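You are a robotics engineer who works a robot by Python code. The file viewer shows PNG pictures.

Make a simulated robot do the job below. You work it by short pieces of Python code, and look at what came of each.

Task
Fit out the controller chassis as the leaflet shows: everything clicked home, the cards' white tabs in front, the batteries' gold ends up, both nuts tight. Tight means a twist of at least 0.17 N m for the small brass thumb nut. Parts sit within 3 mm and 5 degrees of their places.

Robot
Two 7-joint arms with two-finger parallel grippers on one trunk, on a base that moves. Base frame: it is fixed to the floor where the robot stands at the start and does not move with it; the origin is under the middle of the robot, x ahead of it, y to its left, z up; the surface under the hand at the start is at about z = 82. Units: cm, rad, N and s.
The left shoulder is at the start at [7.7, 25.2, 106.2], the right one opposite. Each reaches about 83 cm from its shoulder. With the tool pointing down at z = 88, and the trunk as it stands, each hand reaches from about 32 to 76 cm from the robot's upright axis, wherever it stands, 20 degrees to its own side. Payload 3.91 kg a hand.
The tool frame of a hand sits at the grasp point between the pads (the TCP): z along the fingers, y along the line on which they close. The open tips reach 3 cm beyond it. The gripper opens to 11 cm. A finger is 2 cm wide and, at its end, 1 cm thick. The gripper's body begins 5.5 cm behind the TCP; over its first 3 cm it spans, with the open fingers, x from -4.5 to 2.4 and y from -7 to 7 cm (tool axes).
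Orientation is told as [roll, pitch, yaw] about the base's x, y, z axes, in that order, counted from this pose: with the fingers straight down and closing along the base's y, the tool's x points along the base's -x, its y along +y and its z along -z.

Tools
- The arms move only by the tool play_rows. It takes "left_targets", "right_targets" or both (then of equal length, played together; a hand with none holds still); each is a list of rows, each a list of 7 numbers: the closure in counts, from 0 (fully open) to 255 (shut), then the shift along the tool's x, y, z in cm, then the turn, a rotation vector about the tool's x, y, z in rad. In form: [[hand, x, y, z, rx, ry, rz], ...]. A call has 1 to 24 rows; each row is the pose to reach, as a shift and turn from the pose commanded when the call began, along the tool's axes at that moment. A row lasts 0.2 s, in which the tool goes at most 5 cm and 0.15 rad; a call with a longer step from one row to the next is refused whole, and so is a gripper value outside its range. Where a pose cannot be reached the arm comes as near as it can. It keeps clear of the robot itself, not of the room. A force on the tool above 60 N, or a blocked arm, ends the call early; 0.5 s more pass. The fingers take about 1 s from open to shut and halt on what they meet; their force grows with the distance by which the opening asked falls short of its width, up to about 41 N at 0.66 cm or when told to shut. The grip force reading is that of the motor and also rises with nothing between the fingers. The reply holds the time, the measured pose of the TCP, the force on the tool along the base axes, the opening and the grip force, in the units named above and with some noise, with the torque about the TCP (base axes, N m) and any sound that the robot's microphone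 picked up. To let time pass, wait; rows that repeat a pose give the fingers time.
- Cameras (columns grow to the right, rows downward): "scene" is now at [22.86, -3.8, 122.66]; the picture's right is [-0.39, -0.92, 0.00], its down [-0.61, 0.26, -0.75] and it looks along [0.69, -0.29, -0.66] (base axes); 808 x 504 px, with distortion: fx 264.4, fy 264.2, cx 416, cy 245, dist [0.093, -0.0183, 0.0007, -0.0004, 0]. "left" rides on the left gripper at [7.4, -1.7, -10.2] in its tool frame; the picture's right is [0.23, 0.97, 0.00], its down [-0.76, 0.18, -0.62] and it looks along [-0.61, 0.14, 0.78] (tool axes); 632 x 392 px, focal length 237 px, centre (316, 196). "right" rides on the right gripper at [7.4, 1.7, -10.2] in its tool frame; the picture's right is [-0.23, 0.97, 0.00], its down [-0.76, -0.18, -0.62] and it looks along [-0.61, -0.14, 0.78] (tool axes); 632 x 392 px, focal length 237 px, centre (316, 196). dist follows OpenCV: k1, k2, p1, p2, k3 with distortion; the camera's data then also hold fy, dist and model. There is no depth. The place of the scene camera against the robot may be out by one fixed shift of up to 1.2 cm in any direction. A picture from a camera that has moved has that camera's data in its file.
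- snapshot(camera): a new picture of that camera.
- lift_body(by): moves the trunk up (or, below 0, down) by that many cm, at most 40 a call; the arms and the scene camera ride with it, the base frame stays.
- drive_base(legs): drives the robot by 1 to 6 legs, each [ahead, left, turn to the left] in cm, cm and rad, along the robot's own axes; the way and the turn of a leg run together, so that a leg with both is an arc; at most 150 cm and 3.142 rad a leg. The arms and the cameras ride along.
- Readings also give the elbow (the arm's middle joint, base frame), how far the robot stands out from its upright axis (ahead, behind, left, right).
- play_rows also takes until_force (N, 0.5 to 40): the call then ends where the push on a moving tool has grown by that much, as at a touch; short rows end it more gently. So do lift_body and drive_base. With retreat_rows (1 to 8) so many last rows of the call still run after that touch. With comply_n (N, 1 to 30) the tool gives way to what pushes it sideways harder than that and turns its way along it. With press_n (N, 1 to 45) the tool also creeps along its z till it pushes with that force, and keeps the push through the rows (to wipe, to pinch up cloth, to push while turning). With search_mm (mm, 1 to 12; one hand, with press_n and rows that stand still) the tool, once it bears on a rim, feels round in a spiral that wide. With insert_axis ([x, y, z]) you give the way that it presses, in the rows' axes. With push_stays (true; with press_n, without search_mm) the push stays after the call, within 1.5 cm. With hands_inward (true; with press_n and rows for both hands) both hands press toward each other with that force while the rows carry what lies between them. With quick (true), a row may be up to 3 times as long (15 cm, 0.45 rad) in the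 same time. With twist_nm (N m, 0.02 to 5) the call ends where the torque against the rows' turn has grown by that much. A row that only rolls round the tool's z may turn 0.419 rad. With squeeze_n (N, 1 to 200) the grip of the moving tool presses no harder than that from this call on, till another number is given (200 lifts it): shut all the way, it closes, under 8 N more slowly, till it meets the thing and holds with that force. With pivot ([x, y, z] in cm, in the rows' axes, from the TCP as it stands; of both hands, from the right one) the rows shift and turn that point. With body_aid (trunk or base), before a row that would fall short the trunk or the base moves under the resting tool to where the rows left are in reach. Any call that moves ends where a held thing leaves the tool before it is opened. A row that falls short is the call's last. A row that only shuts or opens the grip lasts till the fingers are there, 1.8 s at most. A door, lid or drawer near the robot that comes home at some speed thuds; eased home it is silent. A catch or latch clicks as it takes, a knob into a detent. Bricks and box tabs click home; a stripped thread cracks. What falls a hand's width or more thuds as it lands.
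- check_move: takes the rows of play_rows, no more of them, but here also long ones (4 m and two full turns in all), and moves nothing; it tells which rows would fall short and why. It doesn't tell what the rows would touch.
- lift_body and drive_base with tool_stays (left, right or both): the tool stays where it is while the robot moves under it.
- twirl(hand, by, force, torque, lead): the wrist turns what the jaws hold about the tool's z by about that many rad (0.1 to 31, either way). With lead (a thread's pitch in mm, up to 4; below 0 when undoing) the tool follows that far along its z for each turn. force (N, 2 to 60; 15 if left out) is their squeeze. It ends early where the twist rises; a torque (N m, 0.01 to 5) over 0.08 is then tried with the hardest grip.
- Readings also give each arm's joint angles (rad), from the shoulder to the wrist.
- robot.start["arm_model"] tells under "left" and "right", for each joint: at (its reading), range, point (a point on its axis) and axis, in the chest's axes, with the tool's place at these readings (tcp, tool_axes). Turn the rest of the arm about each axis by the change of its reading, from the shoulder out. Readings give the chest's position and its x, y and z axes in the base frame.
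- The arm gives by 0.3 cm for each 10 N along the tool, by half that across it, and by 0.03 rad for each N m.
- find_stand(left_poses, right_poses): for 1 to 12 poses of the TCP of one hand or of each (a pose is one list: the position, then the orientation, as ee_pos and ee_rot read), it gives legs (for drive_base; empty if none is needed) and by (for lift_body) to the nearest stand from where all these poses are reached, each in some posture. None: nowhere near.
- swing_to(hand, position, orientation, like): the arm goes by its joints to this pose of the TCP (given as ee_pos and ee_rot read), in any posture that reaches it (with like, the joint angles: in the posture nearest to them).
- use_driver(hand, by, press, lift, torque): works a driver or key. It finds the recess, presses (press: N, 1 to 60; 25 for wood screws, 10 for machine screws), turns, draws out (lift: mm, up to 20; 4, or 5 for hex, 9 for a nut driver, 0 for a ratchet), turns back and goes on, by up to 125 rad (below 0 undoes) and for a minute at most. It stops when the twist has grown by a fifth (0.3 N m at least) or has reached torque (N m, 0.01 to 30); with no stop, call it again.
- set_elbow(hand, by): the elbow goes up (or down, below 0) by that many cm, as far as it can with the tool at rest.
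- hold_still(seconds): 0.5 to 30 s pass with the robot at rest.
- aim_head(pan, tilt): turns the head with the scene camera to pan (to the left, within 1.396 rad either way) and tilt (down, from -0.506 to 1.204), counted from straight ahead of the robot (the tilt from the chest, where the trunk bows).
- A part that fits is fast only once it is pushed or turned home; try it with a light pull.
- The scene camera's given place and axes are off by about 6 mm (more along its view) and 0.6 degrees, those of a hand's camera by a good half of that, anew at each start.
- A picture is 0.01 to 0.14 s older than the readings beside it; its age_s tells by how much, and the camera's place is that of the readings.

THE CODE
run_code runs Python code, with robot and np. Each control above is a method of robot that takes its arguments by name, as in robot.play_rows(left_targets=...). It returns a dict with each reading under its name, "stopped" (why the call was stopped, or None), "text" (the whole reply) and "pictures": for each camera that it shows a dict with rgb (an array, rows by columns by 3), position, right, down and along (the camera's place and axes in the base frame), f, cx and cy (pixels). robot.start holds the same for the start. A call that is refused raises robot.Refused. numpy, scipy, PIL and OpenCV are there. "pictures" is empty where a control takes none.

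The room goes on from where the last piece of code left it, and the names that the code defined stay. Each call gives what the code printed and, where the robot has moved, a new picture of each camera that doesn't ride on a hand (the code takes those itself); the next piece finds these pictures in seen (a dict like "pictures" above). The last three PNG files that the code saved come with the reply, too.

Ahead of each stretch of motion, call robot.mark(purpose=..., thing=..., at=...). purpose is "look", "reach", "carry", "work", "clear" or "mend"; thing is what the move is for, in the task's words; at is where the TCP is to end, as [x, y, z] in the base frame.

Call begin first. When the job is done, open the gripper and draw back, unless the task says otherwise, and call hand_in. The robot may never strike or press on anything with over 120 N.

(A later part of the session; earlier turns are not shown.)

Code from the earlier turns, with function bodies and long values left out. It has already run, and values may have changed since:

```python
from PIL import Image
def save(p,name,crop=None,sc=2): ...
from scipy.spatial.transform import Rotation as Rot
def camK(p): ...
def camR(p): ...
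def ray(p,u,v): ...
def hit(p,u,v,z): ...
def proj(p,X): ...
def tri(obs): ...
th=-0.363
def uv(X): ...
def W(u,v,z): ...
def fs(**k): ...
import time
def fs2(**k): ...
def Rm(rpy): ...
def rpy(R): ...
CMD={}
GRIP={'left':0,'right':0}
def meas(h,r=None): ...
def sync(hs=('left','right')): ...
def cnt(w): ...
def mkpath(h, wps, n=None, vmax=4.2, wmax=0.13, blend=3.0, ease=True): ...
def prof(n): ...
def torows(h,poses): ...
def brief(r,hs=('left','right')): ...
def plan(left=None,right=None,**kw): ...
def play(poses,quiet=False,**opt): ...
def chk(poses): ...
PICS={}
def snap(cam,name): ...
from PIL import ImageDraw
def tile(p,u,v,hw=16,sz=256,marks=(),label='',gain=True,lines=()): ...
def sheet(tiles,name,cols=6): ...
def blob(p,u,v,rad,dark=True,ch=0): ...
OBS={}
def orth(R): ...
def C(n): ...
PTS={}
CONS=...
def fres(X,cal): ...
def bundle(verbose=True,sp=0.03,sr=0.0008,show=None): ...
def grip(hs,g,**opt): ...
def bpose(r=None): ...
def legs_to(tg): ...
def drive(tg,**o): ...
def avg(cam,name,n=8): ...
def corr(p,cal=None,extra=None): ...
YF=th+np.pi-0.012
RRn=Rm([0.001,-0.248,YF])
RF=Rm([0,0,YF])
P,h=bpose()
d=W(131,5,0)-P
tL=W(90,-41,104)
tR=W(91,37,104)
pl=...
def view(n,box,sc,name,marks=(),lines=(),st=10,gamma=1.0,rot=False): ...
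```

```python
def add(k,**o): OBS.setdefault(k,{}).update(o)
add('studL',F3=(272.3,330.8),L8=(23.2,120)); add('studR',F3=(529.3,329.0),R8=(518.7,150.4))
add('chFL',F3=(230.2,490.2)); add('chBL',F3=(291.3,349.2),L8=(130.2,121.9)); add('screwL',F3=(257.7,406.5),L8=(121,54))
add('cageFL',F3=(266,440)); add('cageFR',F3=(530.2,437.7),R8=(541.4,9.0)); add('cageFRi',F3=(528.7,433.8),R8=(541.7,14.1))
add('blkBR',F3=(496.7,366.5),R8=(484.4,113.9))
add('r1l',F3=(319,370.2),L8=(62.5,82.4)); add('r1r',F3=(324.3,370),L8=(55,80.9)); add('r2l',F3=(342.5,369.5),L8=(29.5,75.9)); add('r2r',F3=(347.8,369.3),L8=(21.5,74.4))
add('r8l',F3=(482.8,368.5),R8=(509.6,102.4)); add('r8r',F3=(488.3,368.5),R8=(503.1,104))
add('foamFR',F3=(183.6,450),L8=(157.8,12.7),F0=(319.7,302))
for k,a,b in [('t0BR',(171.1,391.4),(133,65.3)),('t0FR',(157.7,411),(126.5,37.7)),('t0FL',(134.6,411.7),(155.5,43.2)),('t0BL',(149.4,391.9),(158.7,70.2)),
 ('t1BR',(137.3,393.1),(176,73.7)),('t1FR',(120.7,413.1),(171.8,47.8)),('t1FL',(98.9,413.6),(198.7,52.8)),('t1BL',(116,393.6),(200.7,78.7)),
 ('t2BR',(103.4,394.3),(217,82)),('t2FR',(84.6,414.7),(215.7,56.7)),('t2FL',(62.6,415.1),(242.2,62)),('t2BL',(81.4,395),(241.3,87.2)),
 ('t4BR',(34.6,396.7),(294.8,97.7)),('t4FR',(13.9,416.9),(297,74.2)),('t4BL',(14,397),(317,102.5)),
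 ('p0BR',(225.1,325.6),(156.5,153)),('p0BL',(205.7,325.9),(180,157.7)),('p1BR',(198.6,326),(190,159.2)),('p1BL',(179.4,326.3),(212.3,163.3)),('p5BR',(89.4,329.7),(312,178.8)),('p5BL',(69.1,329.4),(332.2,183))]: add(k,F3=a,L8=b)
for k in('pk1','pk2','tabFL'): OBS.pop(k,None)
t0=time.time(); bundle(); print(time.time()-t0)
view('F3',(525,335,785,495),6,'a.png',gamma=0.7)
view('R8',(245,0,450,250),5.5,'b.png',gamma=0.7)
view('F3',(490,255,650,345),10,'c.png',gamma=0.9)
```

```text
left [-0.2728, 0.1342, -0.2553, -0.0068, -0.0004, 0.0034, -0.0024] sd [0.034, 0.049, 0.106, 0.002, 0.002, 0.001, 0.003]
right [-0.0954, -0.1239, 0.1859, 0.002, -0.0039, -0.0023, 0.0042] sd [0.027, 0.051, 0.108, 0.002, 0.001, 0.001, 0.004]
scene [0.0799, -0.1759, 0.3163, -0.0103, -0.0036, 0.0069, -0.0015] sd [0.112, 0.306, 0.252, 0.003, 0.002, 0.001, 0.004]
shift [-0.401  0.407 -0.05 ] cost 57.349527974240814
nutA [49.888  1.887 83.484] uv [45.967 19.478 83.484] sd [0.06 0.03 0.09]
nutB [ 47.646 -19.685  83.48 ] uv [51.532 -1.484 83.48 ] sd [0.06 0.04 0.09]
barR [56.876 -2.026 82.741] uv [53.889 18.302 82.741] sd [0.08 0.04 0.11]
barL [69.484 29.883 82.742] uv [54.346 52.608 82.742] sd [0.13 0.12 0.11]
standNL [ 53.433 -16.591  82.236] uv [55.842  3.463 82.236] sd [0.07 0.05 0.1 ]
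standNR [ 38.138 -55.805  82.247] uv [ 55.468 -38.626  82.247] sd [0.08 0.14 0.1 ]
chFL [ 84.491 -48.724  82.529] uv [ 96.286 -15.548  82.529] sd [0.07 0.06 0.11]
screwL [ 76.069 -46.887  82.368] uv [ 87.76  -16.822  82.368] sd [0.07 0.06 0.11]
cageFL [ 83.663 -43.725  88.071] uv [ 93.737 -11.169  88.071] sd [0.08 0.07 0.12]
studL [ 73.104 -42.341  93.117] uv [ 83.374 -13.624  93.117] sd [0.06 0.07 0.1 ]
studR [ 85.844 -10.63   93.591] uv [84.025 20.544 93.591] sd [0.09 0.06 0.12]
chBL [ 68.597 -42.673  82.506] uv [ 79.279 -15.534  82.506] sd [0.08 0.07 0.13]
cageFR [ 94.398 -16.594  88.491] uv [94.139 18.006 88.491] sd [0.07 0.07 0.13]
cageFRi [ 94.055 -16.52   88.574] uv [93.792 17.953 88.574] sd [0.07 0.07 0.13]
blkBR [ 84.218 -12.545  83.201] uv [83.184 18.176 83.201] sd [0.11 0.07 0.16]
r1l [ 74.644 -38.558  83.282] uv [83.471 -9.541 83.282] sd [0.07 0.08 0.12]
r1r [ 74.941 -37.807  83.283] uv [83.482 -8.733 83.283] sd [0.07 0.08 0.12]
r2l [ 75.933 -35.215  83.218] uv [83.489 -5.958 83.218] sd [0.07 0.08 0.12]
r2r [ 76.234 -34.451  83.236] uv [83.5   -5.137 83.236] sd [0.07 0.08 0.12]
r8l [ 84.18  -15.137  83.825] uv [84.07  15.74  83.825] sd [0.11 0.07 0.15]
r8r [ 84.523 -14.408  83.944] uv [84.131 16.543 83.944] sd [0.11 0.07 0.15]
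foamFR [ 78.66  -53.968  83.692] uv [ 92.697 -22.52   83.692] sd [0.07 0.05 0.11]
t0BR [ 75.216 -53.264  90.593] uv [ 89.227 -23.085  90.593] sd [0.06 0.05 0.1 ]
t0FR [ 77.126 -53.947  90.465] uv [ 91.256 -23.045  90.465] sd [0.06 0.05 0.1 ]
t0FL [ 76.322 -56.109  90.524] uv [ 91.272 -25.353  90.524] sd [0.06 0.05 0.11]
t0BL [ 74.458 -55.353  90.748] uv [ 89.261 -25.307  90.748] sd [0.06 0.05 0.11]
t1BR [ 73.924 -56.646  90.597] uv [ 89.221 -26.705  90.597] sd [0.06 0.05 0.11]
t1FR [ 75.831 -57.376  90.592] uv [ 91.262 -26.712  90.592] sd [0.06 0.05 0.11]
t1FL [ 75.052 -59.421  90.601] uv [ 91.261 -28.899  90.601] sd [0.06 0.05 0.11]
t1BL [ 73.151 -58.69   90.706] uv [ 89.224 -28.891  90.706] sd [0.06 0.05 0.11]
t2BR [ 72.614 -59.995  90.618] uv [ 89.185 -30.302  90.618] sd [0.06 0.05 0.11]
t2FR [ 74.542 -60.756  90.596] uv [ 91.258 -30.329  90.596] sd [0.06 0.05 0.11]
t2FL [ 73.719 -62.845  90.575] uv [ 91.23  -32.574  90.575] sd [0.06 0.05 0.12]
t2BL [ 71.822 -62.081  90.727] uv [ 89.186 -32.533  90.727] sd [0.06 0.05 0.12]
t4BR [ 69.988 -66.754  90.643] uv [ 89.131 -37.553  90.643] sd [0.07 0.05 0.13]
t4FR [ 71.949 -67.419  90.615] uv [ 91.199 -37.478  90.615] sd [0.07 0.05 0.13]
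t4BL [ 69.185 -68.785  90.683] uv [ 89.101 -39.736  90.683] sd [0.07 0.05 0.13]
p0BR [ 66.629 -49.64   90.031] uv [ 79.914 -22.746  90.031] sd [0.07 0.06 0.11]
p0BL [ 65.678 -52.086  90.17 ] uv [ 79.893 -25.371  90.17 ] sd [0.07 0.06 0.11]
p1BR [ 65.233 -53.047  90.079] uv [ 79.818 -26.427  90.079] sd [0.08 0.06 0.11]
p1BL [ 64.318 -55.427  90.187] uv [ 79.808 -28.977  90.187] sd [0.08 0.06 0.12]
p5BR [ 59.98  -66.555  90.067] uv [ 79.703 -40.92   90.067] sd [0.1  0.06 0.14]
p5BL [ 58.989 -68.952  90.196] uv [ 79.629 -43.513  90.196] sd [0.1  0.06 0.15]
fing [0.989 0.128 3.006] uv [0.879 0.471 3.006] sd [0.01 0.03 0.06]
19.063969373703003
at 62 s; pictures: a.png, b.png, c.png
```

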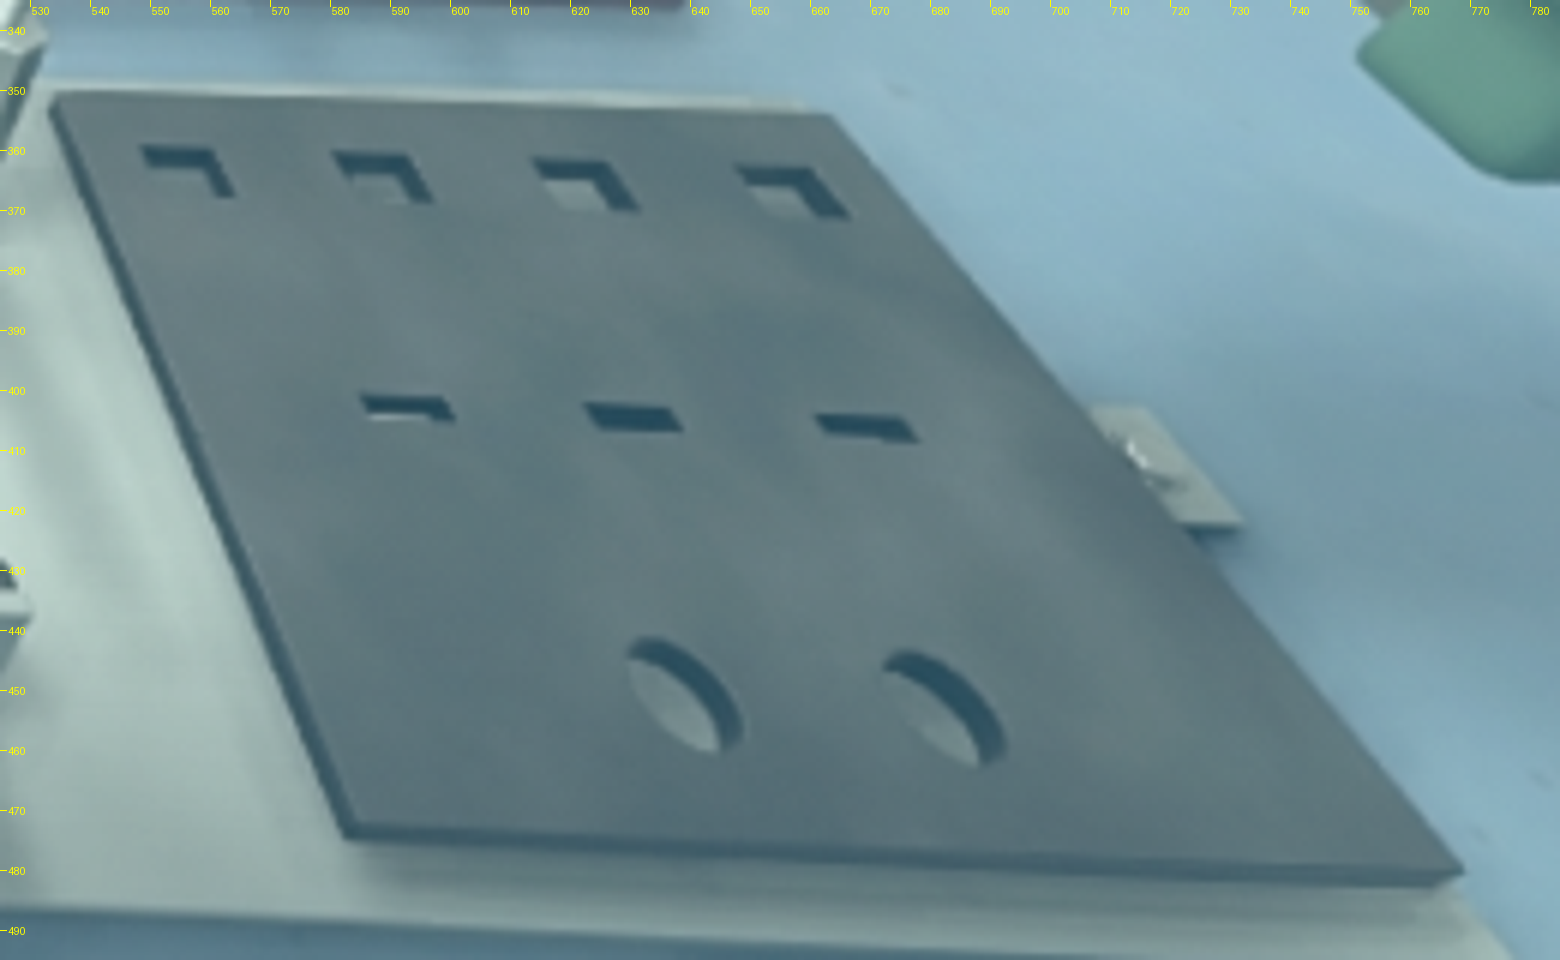

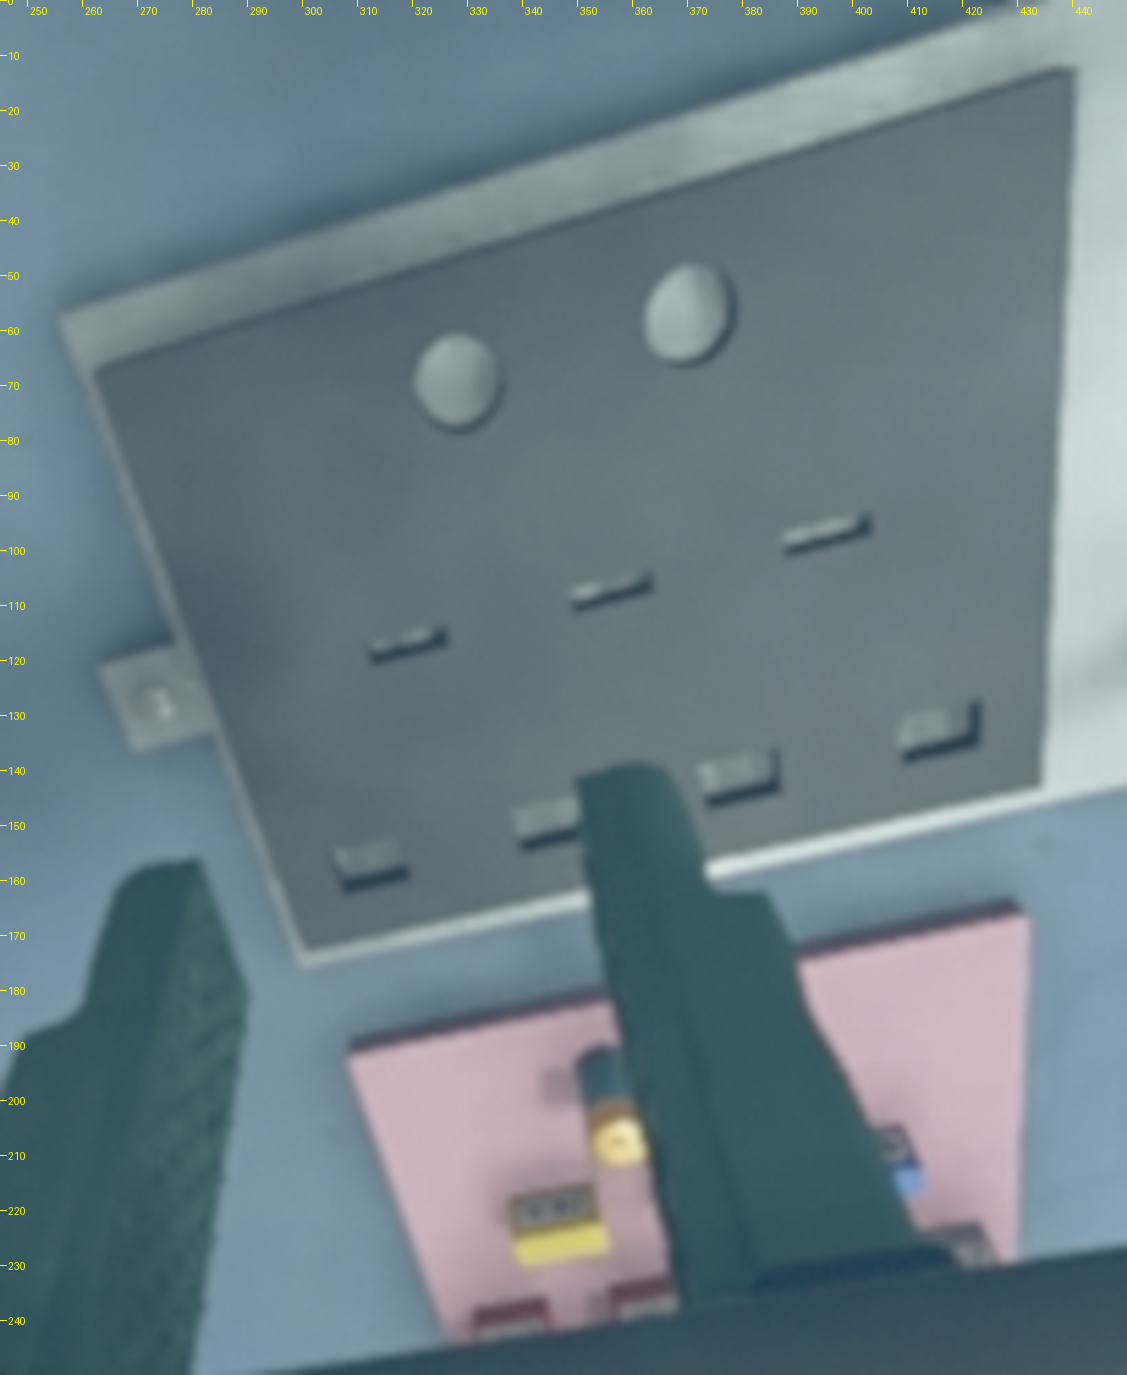

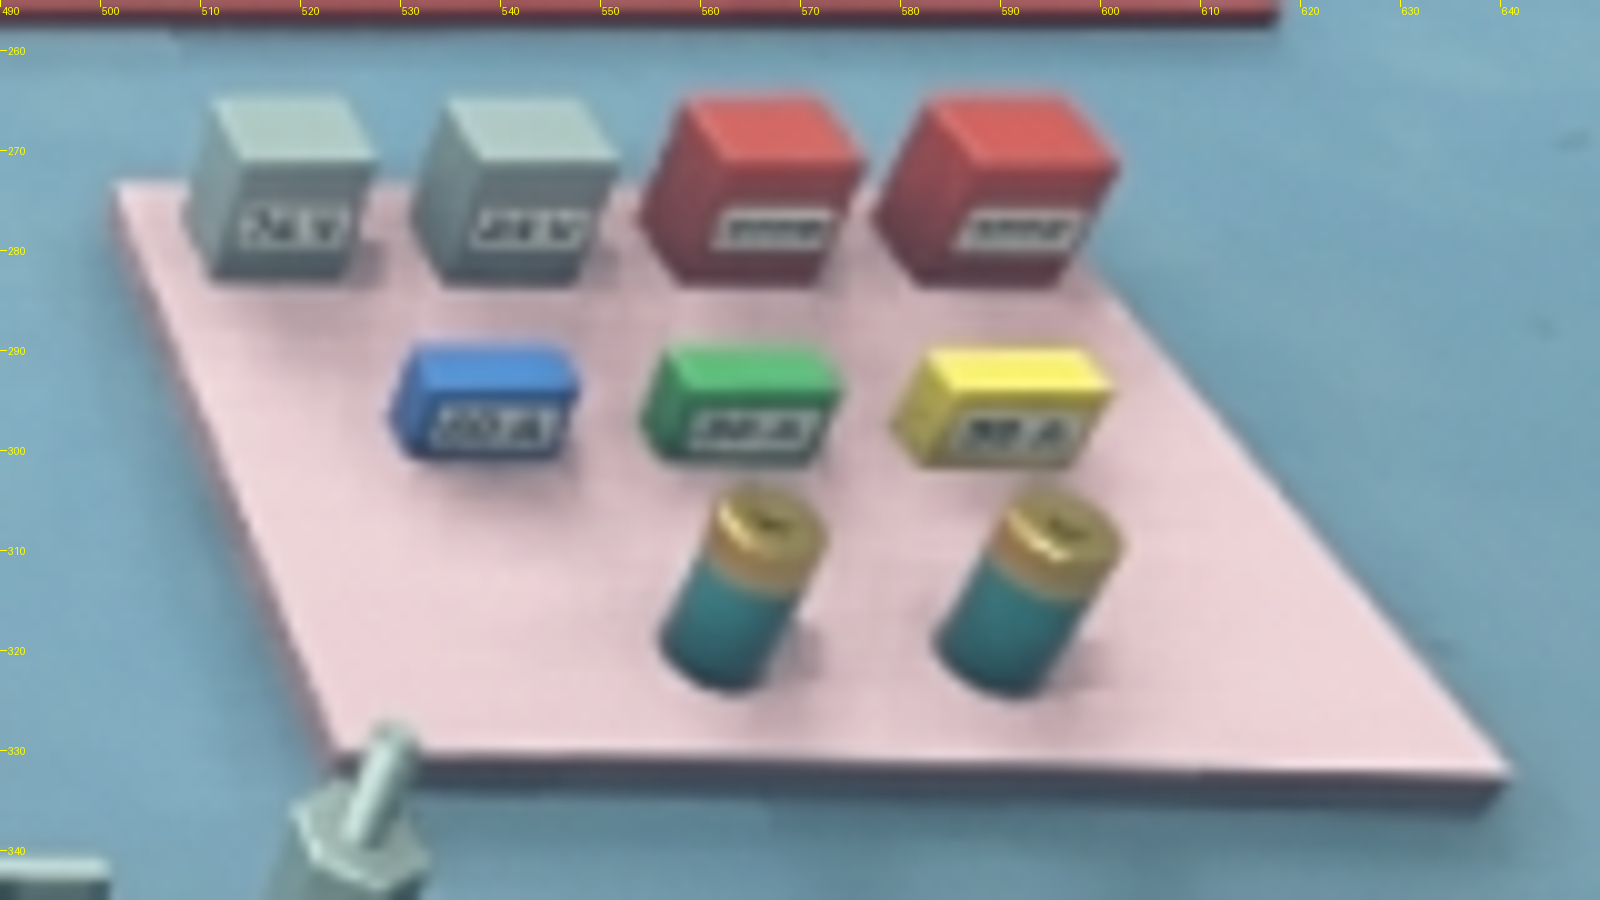

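```python
from scipy.sparse import lil_matrix
def proj(p,X):
    X=np.atleast_2d(np.array(X,float)); c=(X-np.array(p['position']))@camR(p).T; x=c[:,0]/c[:,2]; y=c[:,1]/c[:,2]
    if 'dist' in p:
        k1,k2,p1,p2,k3=p['dist']; r2=x*x+y*y; d=1+k1*r2+k2*r2*r2+k3*r2**3
        x,y=x*d+2*p1*x*y+p2*(r2+2*x*x),y*d+p1*(r2+2*y*y)+2*p2*x*y
    return np.c_[p['f']*x+p['cx'],p.get('fy',p['f'])*y+p['cy']]
def f3(x,y): return (525+x/6,335+y/6)
def r8(x,y): return (245+x/5.5,y/5.5)
add('sFL',F3=f3(347,822),R8=r8(1078,67)); add('sFR',F3=f3(1466,870),R8=r8(94,373)); add('sBL',F3=f3(54,91),R8=r8(1043,788)); add('sBR',F3=f3(833,114),R8=r8(306,952))
add('b1',F3=f3(686,694),R8=r8(691,316)); add('b2',F3=f3(944,708),R8=r8(459,384))
add('f1',F3=f3(408,408),R8=r8(827,533)); add('f2',F3=f3(633,417),R8=r8(612,591)); add('f3',F3=f3(867,428),R8=r8(407,644))
add('k1BL',F3=f3(138,144),R8=r8(981,746)); add('k1BR',F3=f3(212,146),R8=r8(902,763)); add('k2BL',F3=f3(331,149),R8=r8(780,791)); add('k2BR',F3=f3(409,152),R8=r8(707,808)); add('k4BL',F3=f3(733,163),R8=r8(410,878)); add('k4BR',F3=f3(811,166),R8=r8(343,894))
add('gFL',F3=(523.3,330),R8=r8(1030,913)); add('gFR',F3=(641.5,332.3),R8=r8(346,1057))
LEVEL=[['studL','studR'],['r1l','r1r','r2l','r2r','r8l','r8r'],['cageFL','cageFR','cageFRi'],['chFL','chBL'],['sFL','sFR','sBL','sBR','b1','b2','f1','f2','f3','k1BL','k1BR','k2BL','k2BR','k4BL','k4BR'],['gFL','gFR']]
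def lev(X,c): return [(X[k][2]-np.mean([X[j][2] for j in g if j in X]))/0.02 for g in LEVEL for k in g if k in X]
CONS.append(lev)
t0=time.time(); bundle(show=lambda k:k[0] not in'tp'); print(time.time()-t0)
```

```text
left [-0.2601, 0.127, -0.2757, -0.0077, -0.0012, 0.0037, -0.0015] sd [0.033, 0.048, 0.105, 0.002, 0.001, 0.001, 0.003]
right [-0.1244, -0.1318, 0.1621, 0.0012, -0.0022, -0.0018, 0.0069] sd [0.027, 0.049, 0.108, 0.002, 0.001, 0.001, 0.004]
scene [0.0388, -0.0647, 0.3018, -0.0069, -0.0047, 0.0083, -0.0001] sd [0.094, 0.3, 0.247, 0.002, 0.002, 0.001, 0.003]
shift [-0.453  0.336 -0.156] cost 79.27936774827845
nutA [49.896  1.88  83.497] uv [45.977 19.475 83.497] sd [0.06 0.03 0.1 ]
nutB [ 47.647 -19.68   83.494] uv [51.53  -1.479 83.494] sd [0.06 0.04 0.09]
barR [56.879 -2.032 82.762] uv [53.894 18.297 82.762] sd [0.08 0.04 0.11]
barL [69.507 29.832 82.762] uv [54.385 52.569 82.762] sd [0.13 0.12 0.11]
standNL [ 53.444 -16.595  82.236] uv [55.854  3.463 82.236] sd [0.07 0.05 0.1 ]
standNR [ 38.191 -55.655  82.24 ] uv [ 55.465 -38.467  82.24 ] sd [0.08 0.13 0.1 ]
chFL [ 84.469 -48.787  82.666] uv [ 96.288 -15.614  82.666] sd [0.07 0.06 0.1 ]
screwL [ 76.095 -46.968  82.534] uv [ 87.813 -16.887  82.534] sd [0.07 0.06 0.1 ]
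cageFL [ 83.647 -43.817  88.168] uv [ 93.755 -11.26   88.168] sd [0.07 0.06 0.1 ]
studL [ 73.162 -42.457  93.25 ] uv [ 83.47  -13.712  93.25 ] sd [0.06 0.06 0.09]
studR [ 85.585 -10.702  93.262] uv [83.808 20.385 93.262] sd [0.08 0.06 0.09]
chBL [ 68.659 -42.778  82.672] uv [ 79.374 -15.611  82.672] sd [0.08 0.07 0.1 ]
cageFR [ 94.235 -16.72   88.166] uv [94.031 17.83  88.166] sd [0.06 0.06 0.09]
cageFRi [ 93.873 -16.667  88.178] uv [93.674 17.751 88.178] sd [0.06 0.06 0.1 ]
blkBR [ 83.926 -12.618  82.787] uv [82.937 18.005 82.787] sd [0.09 0.07 0.13]
r1l [ 74.686 -38.695  83.46 ] uv [83.559 -9.654 83.46 ] sd [0.07 0.06 0.1 ]
r1r [ 74.983 -37.947  83.46 ] uv [83.571 -8.849 83.46 ] sd [0.07 0.06 0.1 ]
r2l [ 75.973 -35.405  83.453] uv [83.594 -6.122 83.453] sd [0.07 0.07 0.1 ]
r2r [ 76.274 -34.637  83.456] uv [83.602 -5.297 83.456] sd [0.07 0.07 0.1 ]
r8l [ 83.91  -15.231  83.457] uv [83.851 15.557 83.457] sd [0.08 0.07 0.1 ]
r8r [ 84.209 -14.516  83.464] uv [83.876 16.331 83.464] sd [0.08 0.07 0.1 ]
foamFR [ 78.663 -54.014  83.842] uv [ 92.716 -22.563  83.842] sd [0.06 0.05 0.11]
sFL [ 97.857 -11.311  83.636] uv [95.496 24.173 83.636] sd [0.07 0.07 0.11]
sFR [104.937   6.774  83.653] uv [95.694 43.594 83.653] sd [0.07 0.07 0.11]
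sBL [84.163 -5.845 83.65 ] uv [80.754 24.42  83.65 ] sd [0.09 0.07 0.11]
sBR [91.263 12.137 83.654] uv [81.007 43.752 83.654] sd [0.08 0.09 0.11]
b1 [98.556 -3.647 83.658] uv [93.429 31.586 83.658] sd [0.07 0.06 0.11]
b2 [100.296   0.795  83.652] uv [93.478 36.356 83.652] sd [0.07 0.07 0.11]
f1 [93.019 -4.082 83.653] uv [88.406 29.213 83.653] sd [0.07 0.06 0.11]
f2 [94.738  0.389 83.651] uv [88.427 34.003 83.651] sd [0.07 0.07 0.11]
f3 [96.511  4.871 83.651] uv [88.492 38.822 83.651] sd [0.07 0.07 0.11]
k1BL [86.135 -4.98  83.654] uv [82.29  25.93  83.654] sd [0.08 0.07 0.11]
k1BR [86.825 -3.249 83.652] uv [82.321 27.793 83.652] sd [0.08 0.07 0.11]
k2BL [87.896 -0.488 83.65 ] uv [82.341 30.754 83.65 ] sd [0.08 0.07 0.11]
k2BR [88.594  1.232 83.654] uv [82.383 32.61  83.654] sd [0.08 0.07 0.11]
k4BL [91.396  8.469 83.651] uv [82.433 40.37  83.651] sd [0.08 0.08 0.11]
k4BR [92.055 10.177 83.65 ] uv [82.443 42.201 83.65 ] sd [0.08 0.08 0.11]
gFL [80.131 -4.372 82.892] uv [76.462 24.366 82.892] sd [0.1  0.07 0.13]
gFR [87.219 13.845 82.892] uv [76.619 43.912 82.892] sd [0.1  0.11 0.13]
fing [0.989 0.123 2.997] uv [0.881 0.466 2.997] sd [0.01 0.03 0.06]
F3 {'blkBR': [-0.0, -0.9], 'sFL': [0.9, -0.2]}
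39.72301149368286
at 62 s; pictures: none, as the robot has not moved
```

```python
th2=th-0.0118; YF=th2+np.pi; RF=Rm([0,0,YF])
U2=np.array([np.cos(th2),np.sin(th2),0]);V2=np.array([-np.sin(th2),np.cos(th2),0]); EZ=np.array([0,0,1.])
def cv(X): X=np.array(X); return np.stack([X@U2,X@V2,X[...,2]],-1)
def Wc(u,v,z): return U2*u+V2*v+EZ*z
def H(n,u,v,z): return cv(hit(C(n),u,v,z))
def T2(**o):
    X,e=tri([(C(n),*q) for n,q in o.items()]); return cv(X).round(2),np.round(e,1).tolist()
for k in ['studL','studR','r1l','r1r','r8l','r8r','cageFL','cageFR','cageFRi','chFL','chBL','screwL','b1','b2','f1','f2','f3','k1BL','k1BR','k4BL','k4BR','t0FR','t0FL','t0BR','p0BR','p0BL','p5BR','p5BL','foamFR']: print(k,cv(PTS[k]).round(2))
zc=88.17
g=lambda x,y:(225+x/6,320+y/6)
print('back wall outer',H('F3',*g(480,132),zc),H('F3',*g(1655,124),zc),'inner',H('F3',*g(484,149),zc),H('F3',*g(1655,140),zc),'block face',H('F3',*g(1070,155),zc))
print('front inner',H('F3',*g(1070,673),zc),'outer',H('F3',*g(1070,694),zc),'block face',H('F3',*g(1070,637),zc))
print('front gaps',[H('F3',*g(x,y),zc-0.4)[1].round(2) for x,y in[(385,683),(577,678),(766,675),(953,671),(1141,669),(1327,669),(1514,671),(1703,674)]])
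print('back gaps bottom',[H('F3',*g(x,y),82.7)[1].round(2) for x,y in[(595,286),(734,284),(870,281),(1007,279),(1144,277),(1280,277),(1416,277),(1553,277)]])
l8=lambda x,y:(120+x/6,5+y/6); f=lambda x,y:(x/7,315+y/7)
print('foam slots front'); 
for x,y in[(363,175),(572,220),(774,266),(971,311),(1158,351),(1342,394),(1519,434),(1692,475)]: print(H('L8',*l8(x,y),83.84))
print('foam slot back',H('F3',*f(1615,262),83.84),H('L8',*l8(772,820),83.84))
print('rib0 top FR',T2(F3=f(1197,412),L8=l8(92,498)),'FL',T2(F3=f(1130,411),L8=l8(160,500)),'BR',T2(F3=f(1372,176),L8=l8(160,765)),'BL',T2(F3=f(1318,176),L8=l8(228,773)))
print('rib1 top FR',T2(F3=f(968,419),L8=l8(347,541)),'FL',T2(F3=f(892,418),L8=l8(417,547)),'BR',T2(F3=f(1168,184),L8=l8(390,803)),'BL',T2(F3=f(1108,184),L8=l8(452,812)))
print('rib5 top BR',T2(F3=f(310,212),L8=l8(1227,944)),'BL',T2(F3=f(245,214),L8=l8(1280,953)))
print('plate0 FR',T2(F3=f(1122,692),L8=l8(44,178)),'plate1 FR',T2(F3=f(872,706),L8=l8(313,237)),'plate1 FL',T2(F3=f(684,709),L8=l8(503,275)))
```

```text
studL [ 83.63 -12.73  93.25]
studR [83.56 21.37 93.26]
r1l [83.67 -8.67 83.46]
r1r [83.67 -7.86 83.46]
r8l [83.66 16.54 83.46]
r8r [83.68 17.32 83.46]
cageFL [ 93.88 -10.15  88.17]
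cageFR [93.81 18.94 88.17]
cageFRi [93.46 18.86 88.18]
chFL [ 96.47 -14.48  82.67]
chBL [ 79.55 -14.67  82.67]
screwL [ 88.01 -15.85  82.53]
b1 [93.05 32.69 83.66]
b2 [93.04 37.46 83.65]
f1 [88.06 30.25 83.65]
f2 [88.02 35.04 83.65]
f3 [88.03 39.86 83.65]
k1BL [81.98 26.9  83.65]
k1BR [81.99 28.76 83.65]
k4BL [81.95 41.34 83.65]
k4BR [81.94 43.17 83.65]
t0FR [ 91.56 -22.    90.57]
t0FL [ 91.6  -24.3   90.62]
t0BR [ 89.54 -22.06  90.7 ]
p0BR [ 80.27 -21.84  90.16]
p0BL [ 80.28 -24.45  90.3 ]
p5BR [ 80.27 -39.93  90.21]
p5BL [ 80.22 -42.51  90.35]
foamFR [ 92.98 -21.47  83.84]
back wall outer [ 81.969 -10.266  88.17 ] [81.946 18.979 88.17 ] inner [ 82.44  -10.002  88.17 ] [82.387 18.861 88.17 ] block face [82.879  4.431 88.17 ]
front inner [93.476  4.911 88.17 ] outer [93.798  4.926 88.17 ] block face [92.909  4.885 88.17 ]
front gaps [np.float64(-8.04), np.float64(-4.46), np.float64(-0.89), np.float64(2.66), np.float64(6.24), np.float64(9.79), np.float64(13.33), np.float64(16.87)]
back gaps bottom [np.float64(-8.27), np.float64(-4.64), np.float64(-1.06), np.float64(2.57), np.float64(6.2), np.float64(9.81), np.float64(13.4), np.float64(17.0)]
foam slots front
[ 91.529 -23.505  83.84 ]
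[ 91.567 -27.091  83.84 ]
[ 91.565 -30.678  83.84 ]
[ 91.56  -34.303  83.84 ]
[ 91.6   -37.857  83.84 ]
[ 91.58  -41.486  83.84 ]
[ 91.584 -45.092  83.84 ]
[ 91.554 -48.75   83.84 ]
foam slot back [ 80.461 -23.369  83.84 ] [ 80.344 -30.89   83.84 ]
rib0 top FR (array([ 88.04, -22.56,  91.86]), [[0.4, -0.8], [0.1, -0.9]]) FL (array([ 88.13, -23.55,  91.95]), [[-0.1, 0.2], [-0.0, 0.2]]) BR (array([ 83.79, -22.61,  92.03]), [[0.0, -0.1], [0.0, -0.1]]) BL (array([ 83.77, -23.62,  91.97]), [[-0.1, 0.3], [-0.1, 0.4]])
rib1 top FR (array([ 88.07, -26.13,  91.87]), [[0.1, -0.1], [0.0, -0.1]]) FL (array([ 88.16, -27.19,  92.01]), [[-0.4, 0.6], [-0.1, 0.7]]) BR (array([ 83.78, -26.2 ,  91.97]), [[0.0, -0.0], [0.0, -0.0]]) BL (array([ 83.8 , -27.21,  92.01]), [[-0.1, 0.3], [-0.1, 0.3]])
rib5 top BR (array([ 83.82, -40.68,  91.96]), [[-0.2, 0.3], [-0.1, 0.3]]) BL (array([ 83.87, -41.66,  92.03]), [[-0.1, 0.2], [-0.1, 0.2]])
plate0 FR (array([ 91.65, -21.89,  90.13]), [[-0.2, 0.4], [-0.0, 0.4]]) plate1 FR (array([ 91.68, -25.49,  90.16]), [[-0.1, 0.2], [-0.0, 0.2]]) plate1 FL (array([ 91.71, -28.16,  90.29]), [[-0.6, 0.7], [-0.1, 0.8]])
at 62 s; pictures: none, as the robot has not moved
```

```python
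def mkpath(h,wps,n=None,vmax=4.2,wmax=0.13,blend=2.5,ease=True):
    P=[CMD[h][0]]+[np.array(w[0],float) for w in wps]; Rs=[CMD[h][1]]+[w[1] for w in wps]; G=[GRIP[h]]+[w[2] for w in wps]
    vs=[w[3] if len(w)>3 else vmax for w in wps]
    ds=[max(np.linalg.norm(P[i+1]-P[i])/vs[i],Rot.from_matrix(Rs[i].T@Rs[i+1]).magnitude()/wmax,1e-3) for i in range(len(wps))]
    S=np.r_[0,np.cumsum(ds)]
    def raw(s):
        s=min(max(s,0),S[-1]); i=min(np.searchsorted(S,s,side='right')-1,len(ds)-1); f=(s-S[i])/ds[i]
        return P[i]*(1-f)+P[i+1]*f, Rs[i]@Rot.from_rotvec(f*Rot.from_matrix(Rs[i].T@Rs[i+1]).as_rotvec()).as_matrix(), G[i+1]
    def f(s):
        p,Rr,g=raw(s); b=min(blend/vmax,s,S[-1]-s)
        if b>1e-6 and len(wps)>1: p=np.mean([raw(s+x)[0] for x in np.linspace(-b,b,9)],axis=0)
        return p,Rr,g
    return f,S[-1]
def brief(r,hs=('left','right')):
    for h in hs:
        e=np.array(r[h+'_ee_rot']); F=np.array(r[h+'_contact_force']); M=np.array(r[h+'_moment'])
        print(h,'uvz',cv(r[h+'_ee_pos']).round(2),'rp',e[:2],'dyaw %.3f'%((e[2]-YF+np.pi)%(2*np.pi)-np.pi),'F',cv(F).round(1),'M',cv(M).round(2),'w',r[h+'_gripper_width'],'gf',r[h+'_grip_force'],'elb',cv(r[h+'_elbow']).round(0))
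    known=('time_s','left_','right_','trunk travel','robot x','stands out','chest ','head pan','left joints allow','right joints allow')
    ex=[l for l in r['text'].split('\n') if not l.startswith(known)]
    print('  t',r['time_s'],'stopped:',r['stopped'],ex)
CU=85.96; CV=[-23.5-3.6*i for i in range(8)]; SU=87.93; SV=[-8.26+3.6*i for i in range(8)]; GZ=93.5
gp=Wc(CU,CV[5],GZ)
robot.mark(purpose='reach',thing='purple card',at=list(gp))
pl=plan(left=[(gp+[0,0,4],RF,cnt(2.6)),(gp,RF,cnt(2.6),1.8)]); chk(pl)
r=play(pl); snap('left','L9')
r=grip(['left'],255,squeeze_n=200); snap('left','L10')
view('L9',(200,0,460,230),3.5,'a.png');view('L10',(200,0,460,230),3.5,'b.png')
```

```text
6 rows; every row is in reach
left uvz [ 85.91 -41.45  93.44] rp [ 0.001 -0.005] dyaw 0.002 F [0.2 0.6 0.2] M [ 0.02  0.01 -0.01] w 2.58 gf 0.0 elb [115. -51. 107.]
  t 64.0 stopped: None []
left uvz [ 85.91 -41.45  93.44] rp [ 0.001 -0.005] dyaw 0.002 F [ 0.1 -0.4  0.7] M [-0.01 -0.01  0.  ] w 1.11 gf 41.3 elb [115. -51. 107.]
  t 64.8 stopped: None []
at 65 s; pictures: scene, a.png, b.png
```

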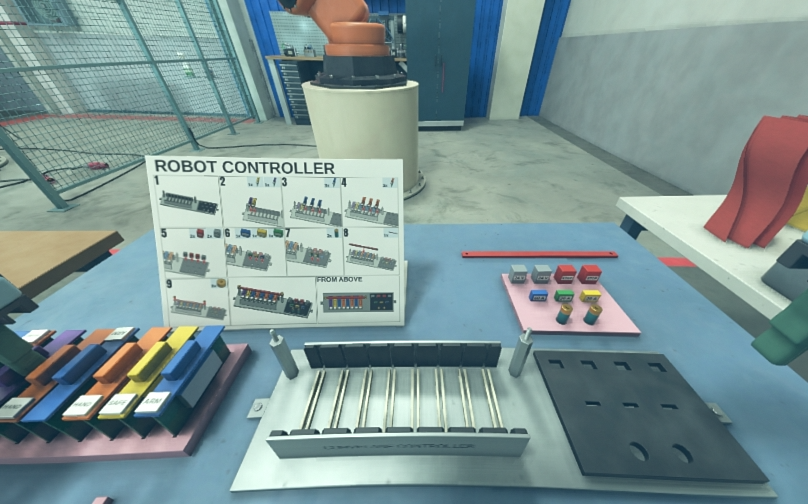

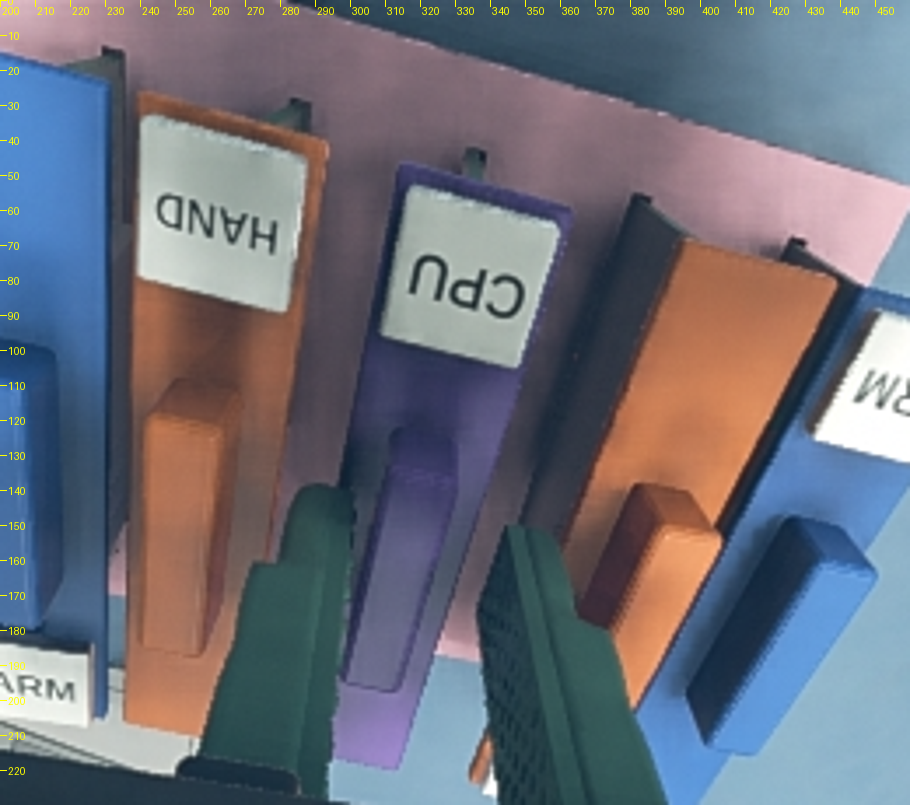

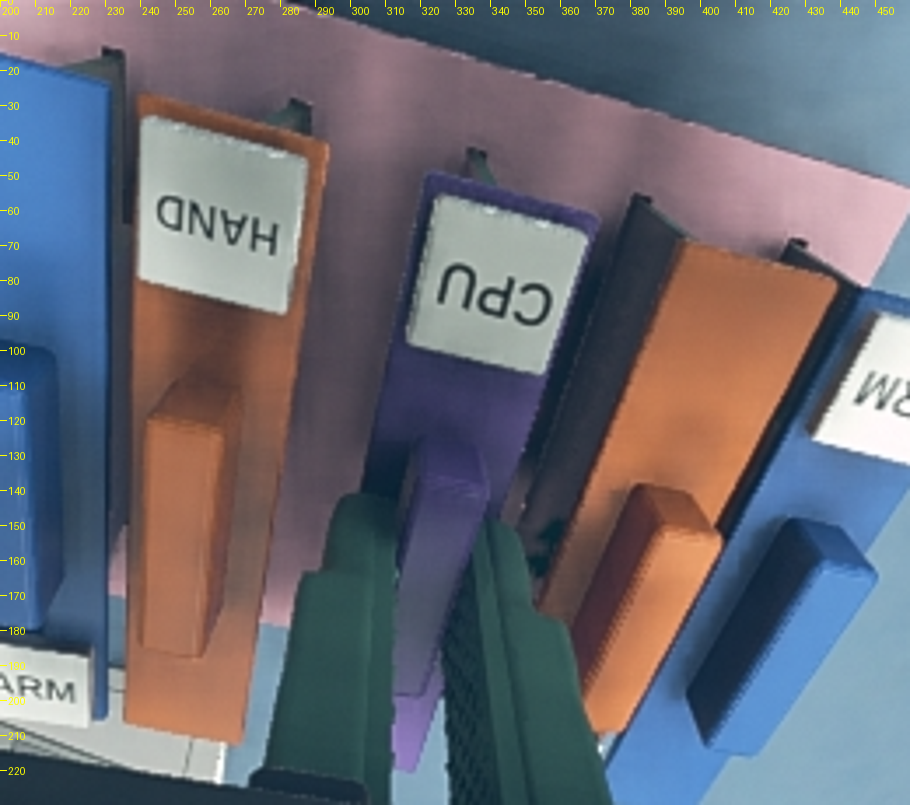

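```python
ZH=106.5; ZA=100.3
tp=Wc(SU-0.03,SV[0],ZA)
robot.mark(purpose='carry',thing='purple card',at=list(Wc(SU,SV[0],94)))
pl=plan(left=[(Wc(CU,CV[5],GZ+2),RF,255,2.0),(Wc(CU,CV[5],ZH),RF,255),(Wc(SU,SV[0],ZH),RF,255),(tp,RF,255,3.0)]); chk(pl)
r=play(pl); avg('left','L11',3); avg('scene','F4',3)
save(PICS['L11'],'a.png'); view('L11',(290,10,400,120),9,'b.png',gamma=0.7); view('F4',(200,240,420,480),4.5,'c.png',gamma=0.8)
```

```text
16 rows; every row is in reach
left uvz [ 87.75  -8.27 100.31] rp [ 0.001 -0.005] dyaw 0.002 F [ 0.  -0.6 -1. ] M [-0.02 -0.03  0.03] w 1.11 gf 40.7 elb [ 97. -38. 115.]
  t 68.5 stopped: None []
frame diff 14.37804615517093
frame diff 0.8656965398920844
at 68 s; pictures: scene, a.png, b.png, c.png
```

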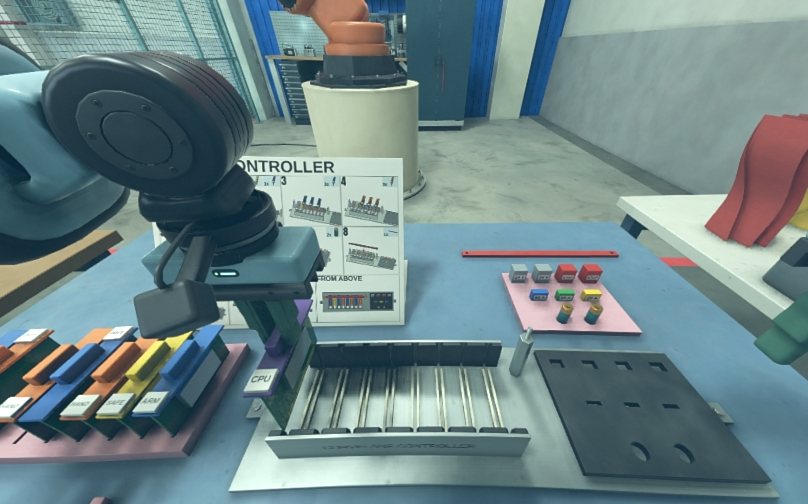

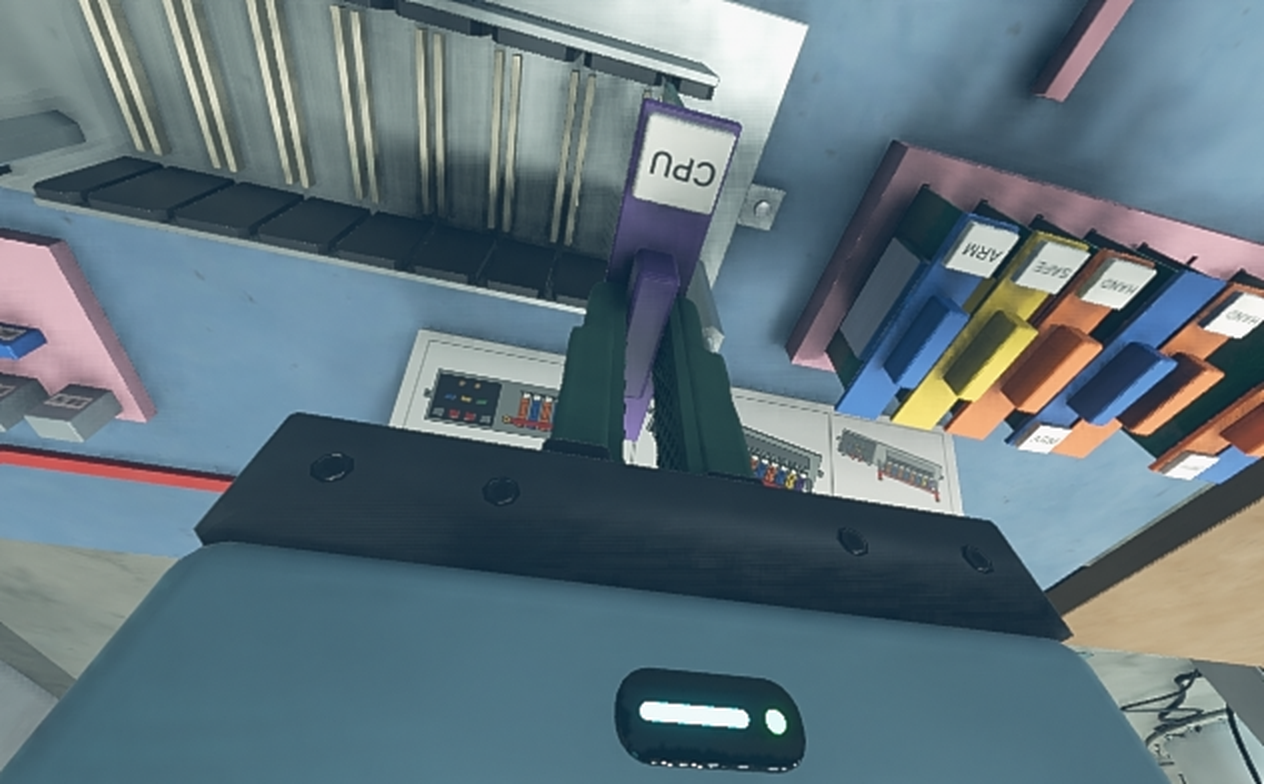

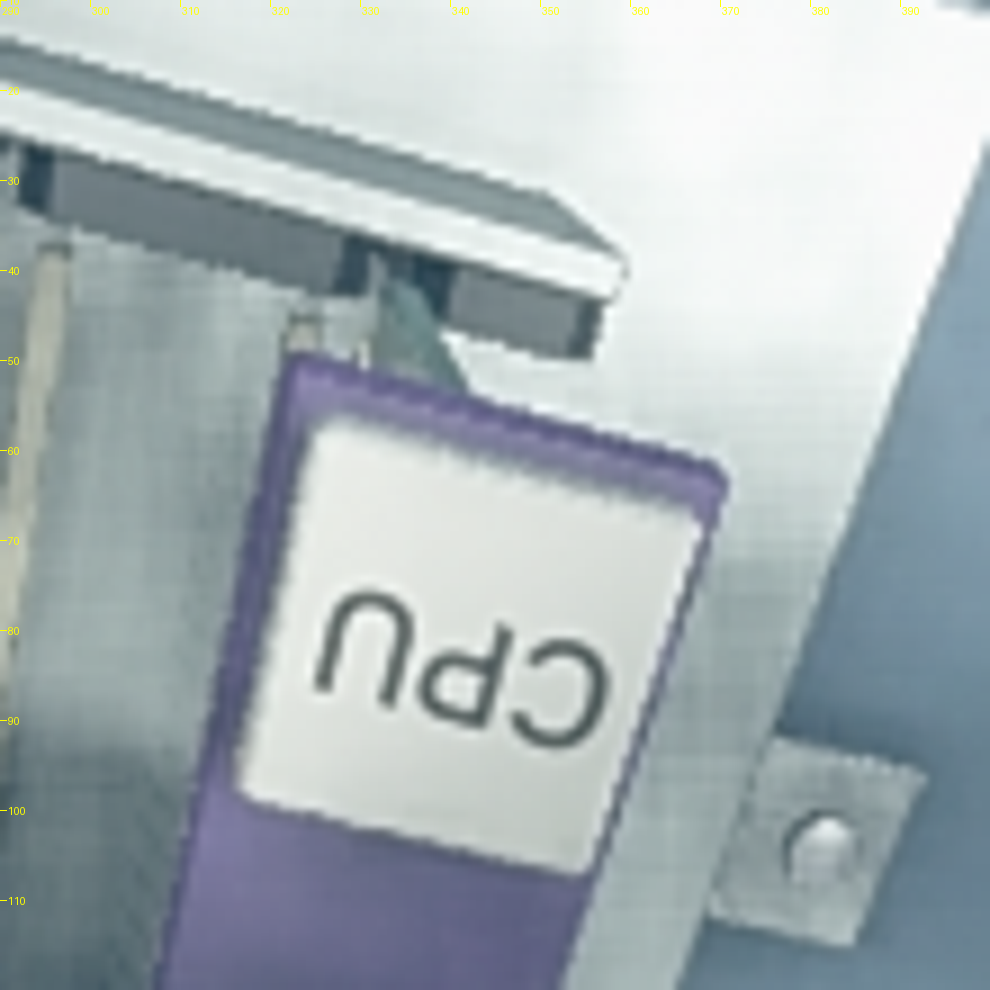

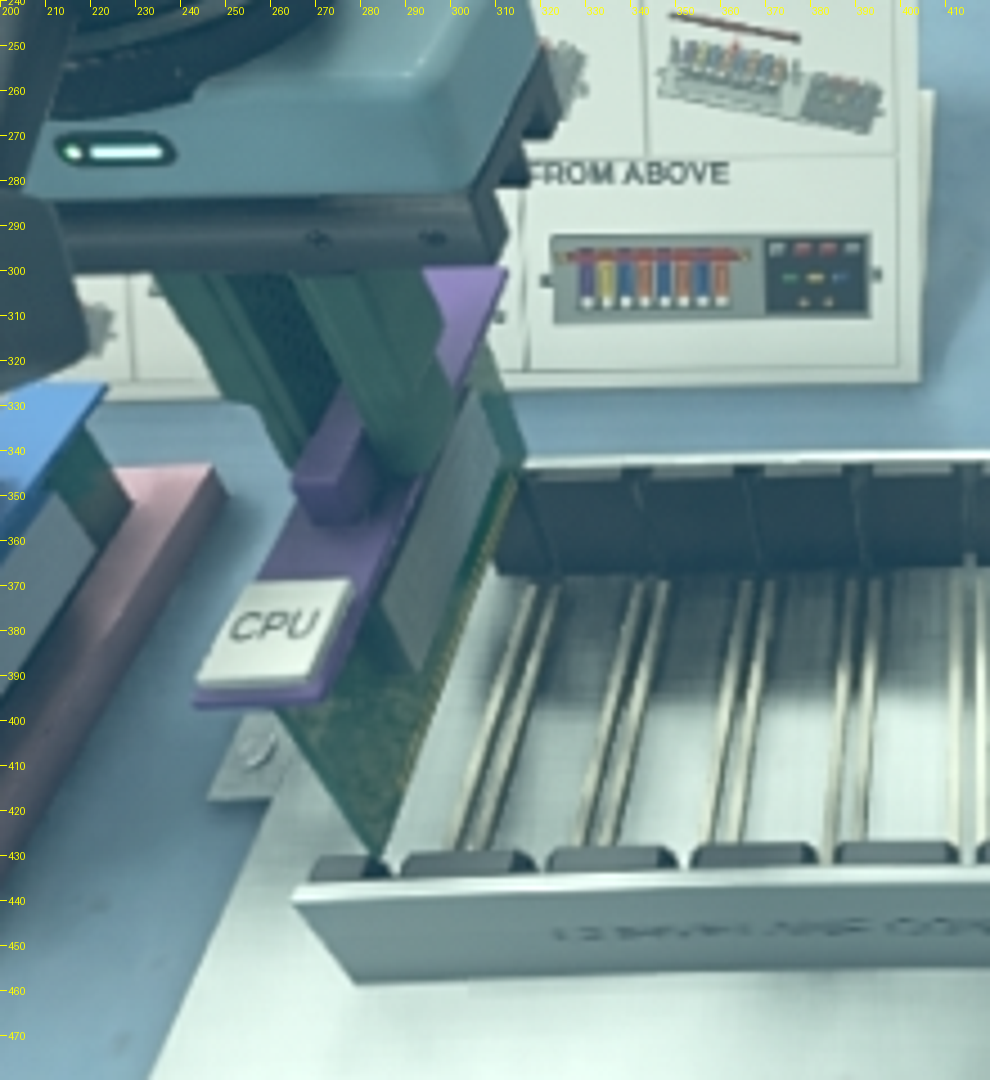

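```python
p=avg('left','L11',3); avg('scene','F4',3); print({k:p[k] for k in('position','right','down','along','age_s')})
l=lambda x,y:(290+x/9,10+y/9); f=lambda x,y:(200+x/4.5,240+y/4.5)
print('front bottom',T2(L11=l(400,281),F4=f(378,856)))
print('tab FR',T2(L11=l(312,425),F4=f(308,676)),'FL',T2(L11=l(705,520),F4=f(197,678)),'BL',T2(L11=l(586,877),F4=f(259,580)),'BR',T2(L11=l(238,796),F4=f(352,579)))
print('cageFL',T2(L11=l(630,260),F4=f(291,898)), 'on plane',H('L11',*l(630,260),88.17),H('F4',*f(291,898),88.17))
print('gap at wall: left chamfer top',H('L11',*l(455,265),88.17),'right',H('L11',*l(343,236),88.17), 'next',H('L11',*l(55,152),88.17))
def HV(n,u,v,vv):
    p=C(n); d=ray(p,u,v); o=p['position']; return cv(o+d*(vv-o@V2)/(d@V2))
def HU(n,u,v,uu):
    p=C(n); d=ray(p,u,v); o=p['position']; return cv(o+d*(uu-o@U2)/(d@U2))
print('back bottom',HV('F4',*f(526,455),-8.15),HV('F4',*f(378,856),-8.15))
mk=[Wc(93.47,SV[i]+d,88.17) for i in range(8) for d in(-0.42,0.42)]+[Wc(82.42,SV[i]+d,88.17) for i in range(8) for d in(-0.42,0.42)]+[Wc(u,SV[i]+d,83.46) for i in range(8) for d in(-0.4,0.4) for u in(83.67,92.2)]
view('L11',(10,0,420,170),4.5,'a.png',gamma=0.7,marks=proj(C('L11'),mk))
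```

```text
frame diff 4.06283098682511
frame diff 0.8653854968830217
{'position': array([ 86.19, -40.82, 110.35]), 'right': array([-0.141, -0.99 , -0.   ]), 'down': array([-0.771,  0.11 ,  0.628]), 'along': array([-0.621,  0.089, -0.778]), 'age_s': 0.121}
front bottom (array([93.27, -8.13, 88.95]), [[0.5, -0.4], [0.4, -0.4]])
tab FR (array([93.34, -7.08, 97.69]), [[1.2, -1.1], [0.8, -0.7]]) FL (array([93.37, -9.24, 97.78]), [[0.6, -0.4], [0.4, -0.3]]) BL (array([91.26, -9.28, 97.47]), [[-0.5, 0.4], [-0.4, 0.3]]) BR (array([91.38, -7.11, 97.71]), [[0.5, -0.6], [0.3, -0.4]])
cageFL (array([ 93.82, -10.12,  88.31]), [[0.5, -0.4], [0.5, -0.4]]) on plane [ 93.774 -10.11   88.17 ] [ 93.799 -10.219  88.17 ]
gap at wall: left chamfer top [93.387 -8.613 88.17 ] right [93.369 -7.592 88.17 ] next [93.387 -5.021 88.17 ]
back bottom [82.438 -8.15  88.887] [93.314 -8.15  88.973]
at 68 s; pictures: a.png
```

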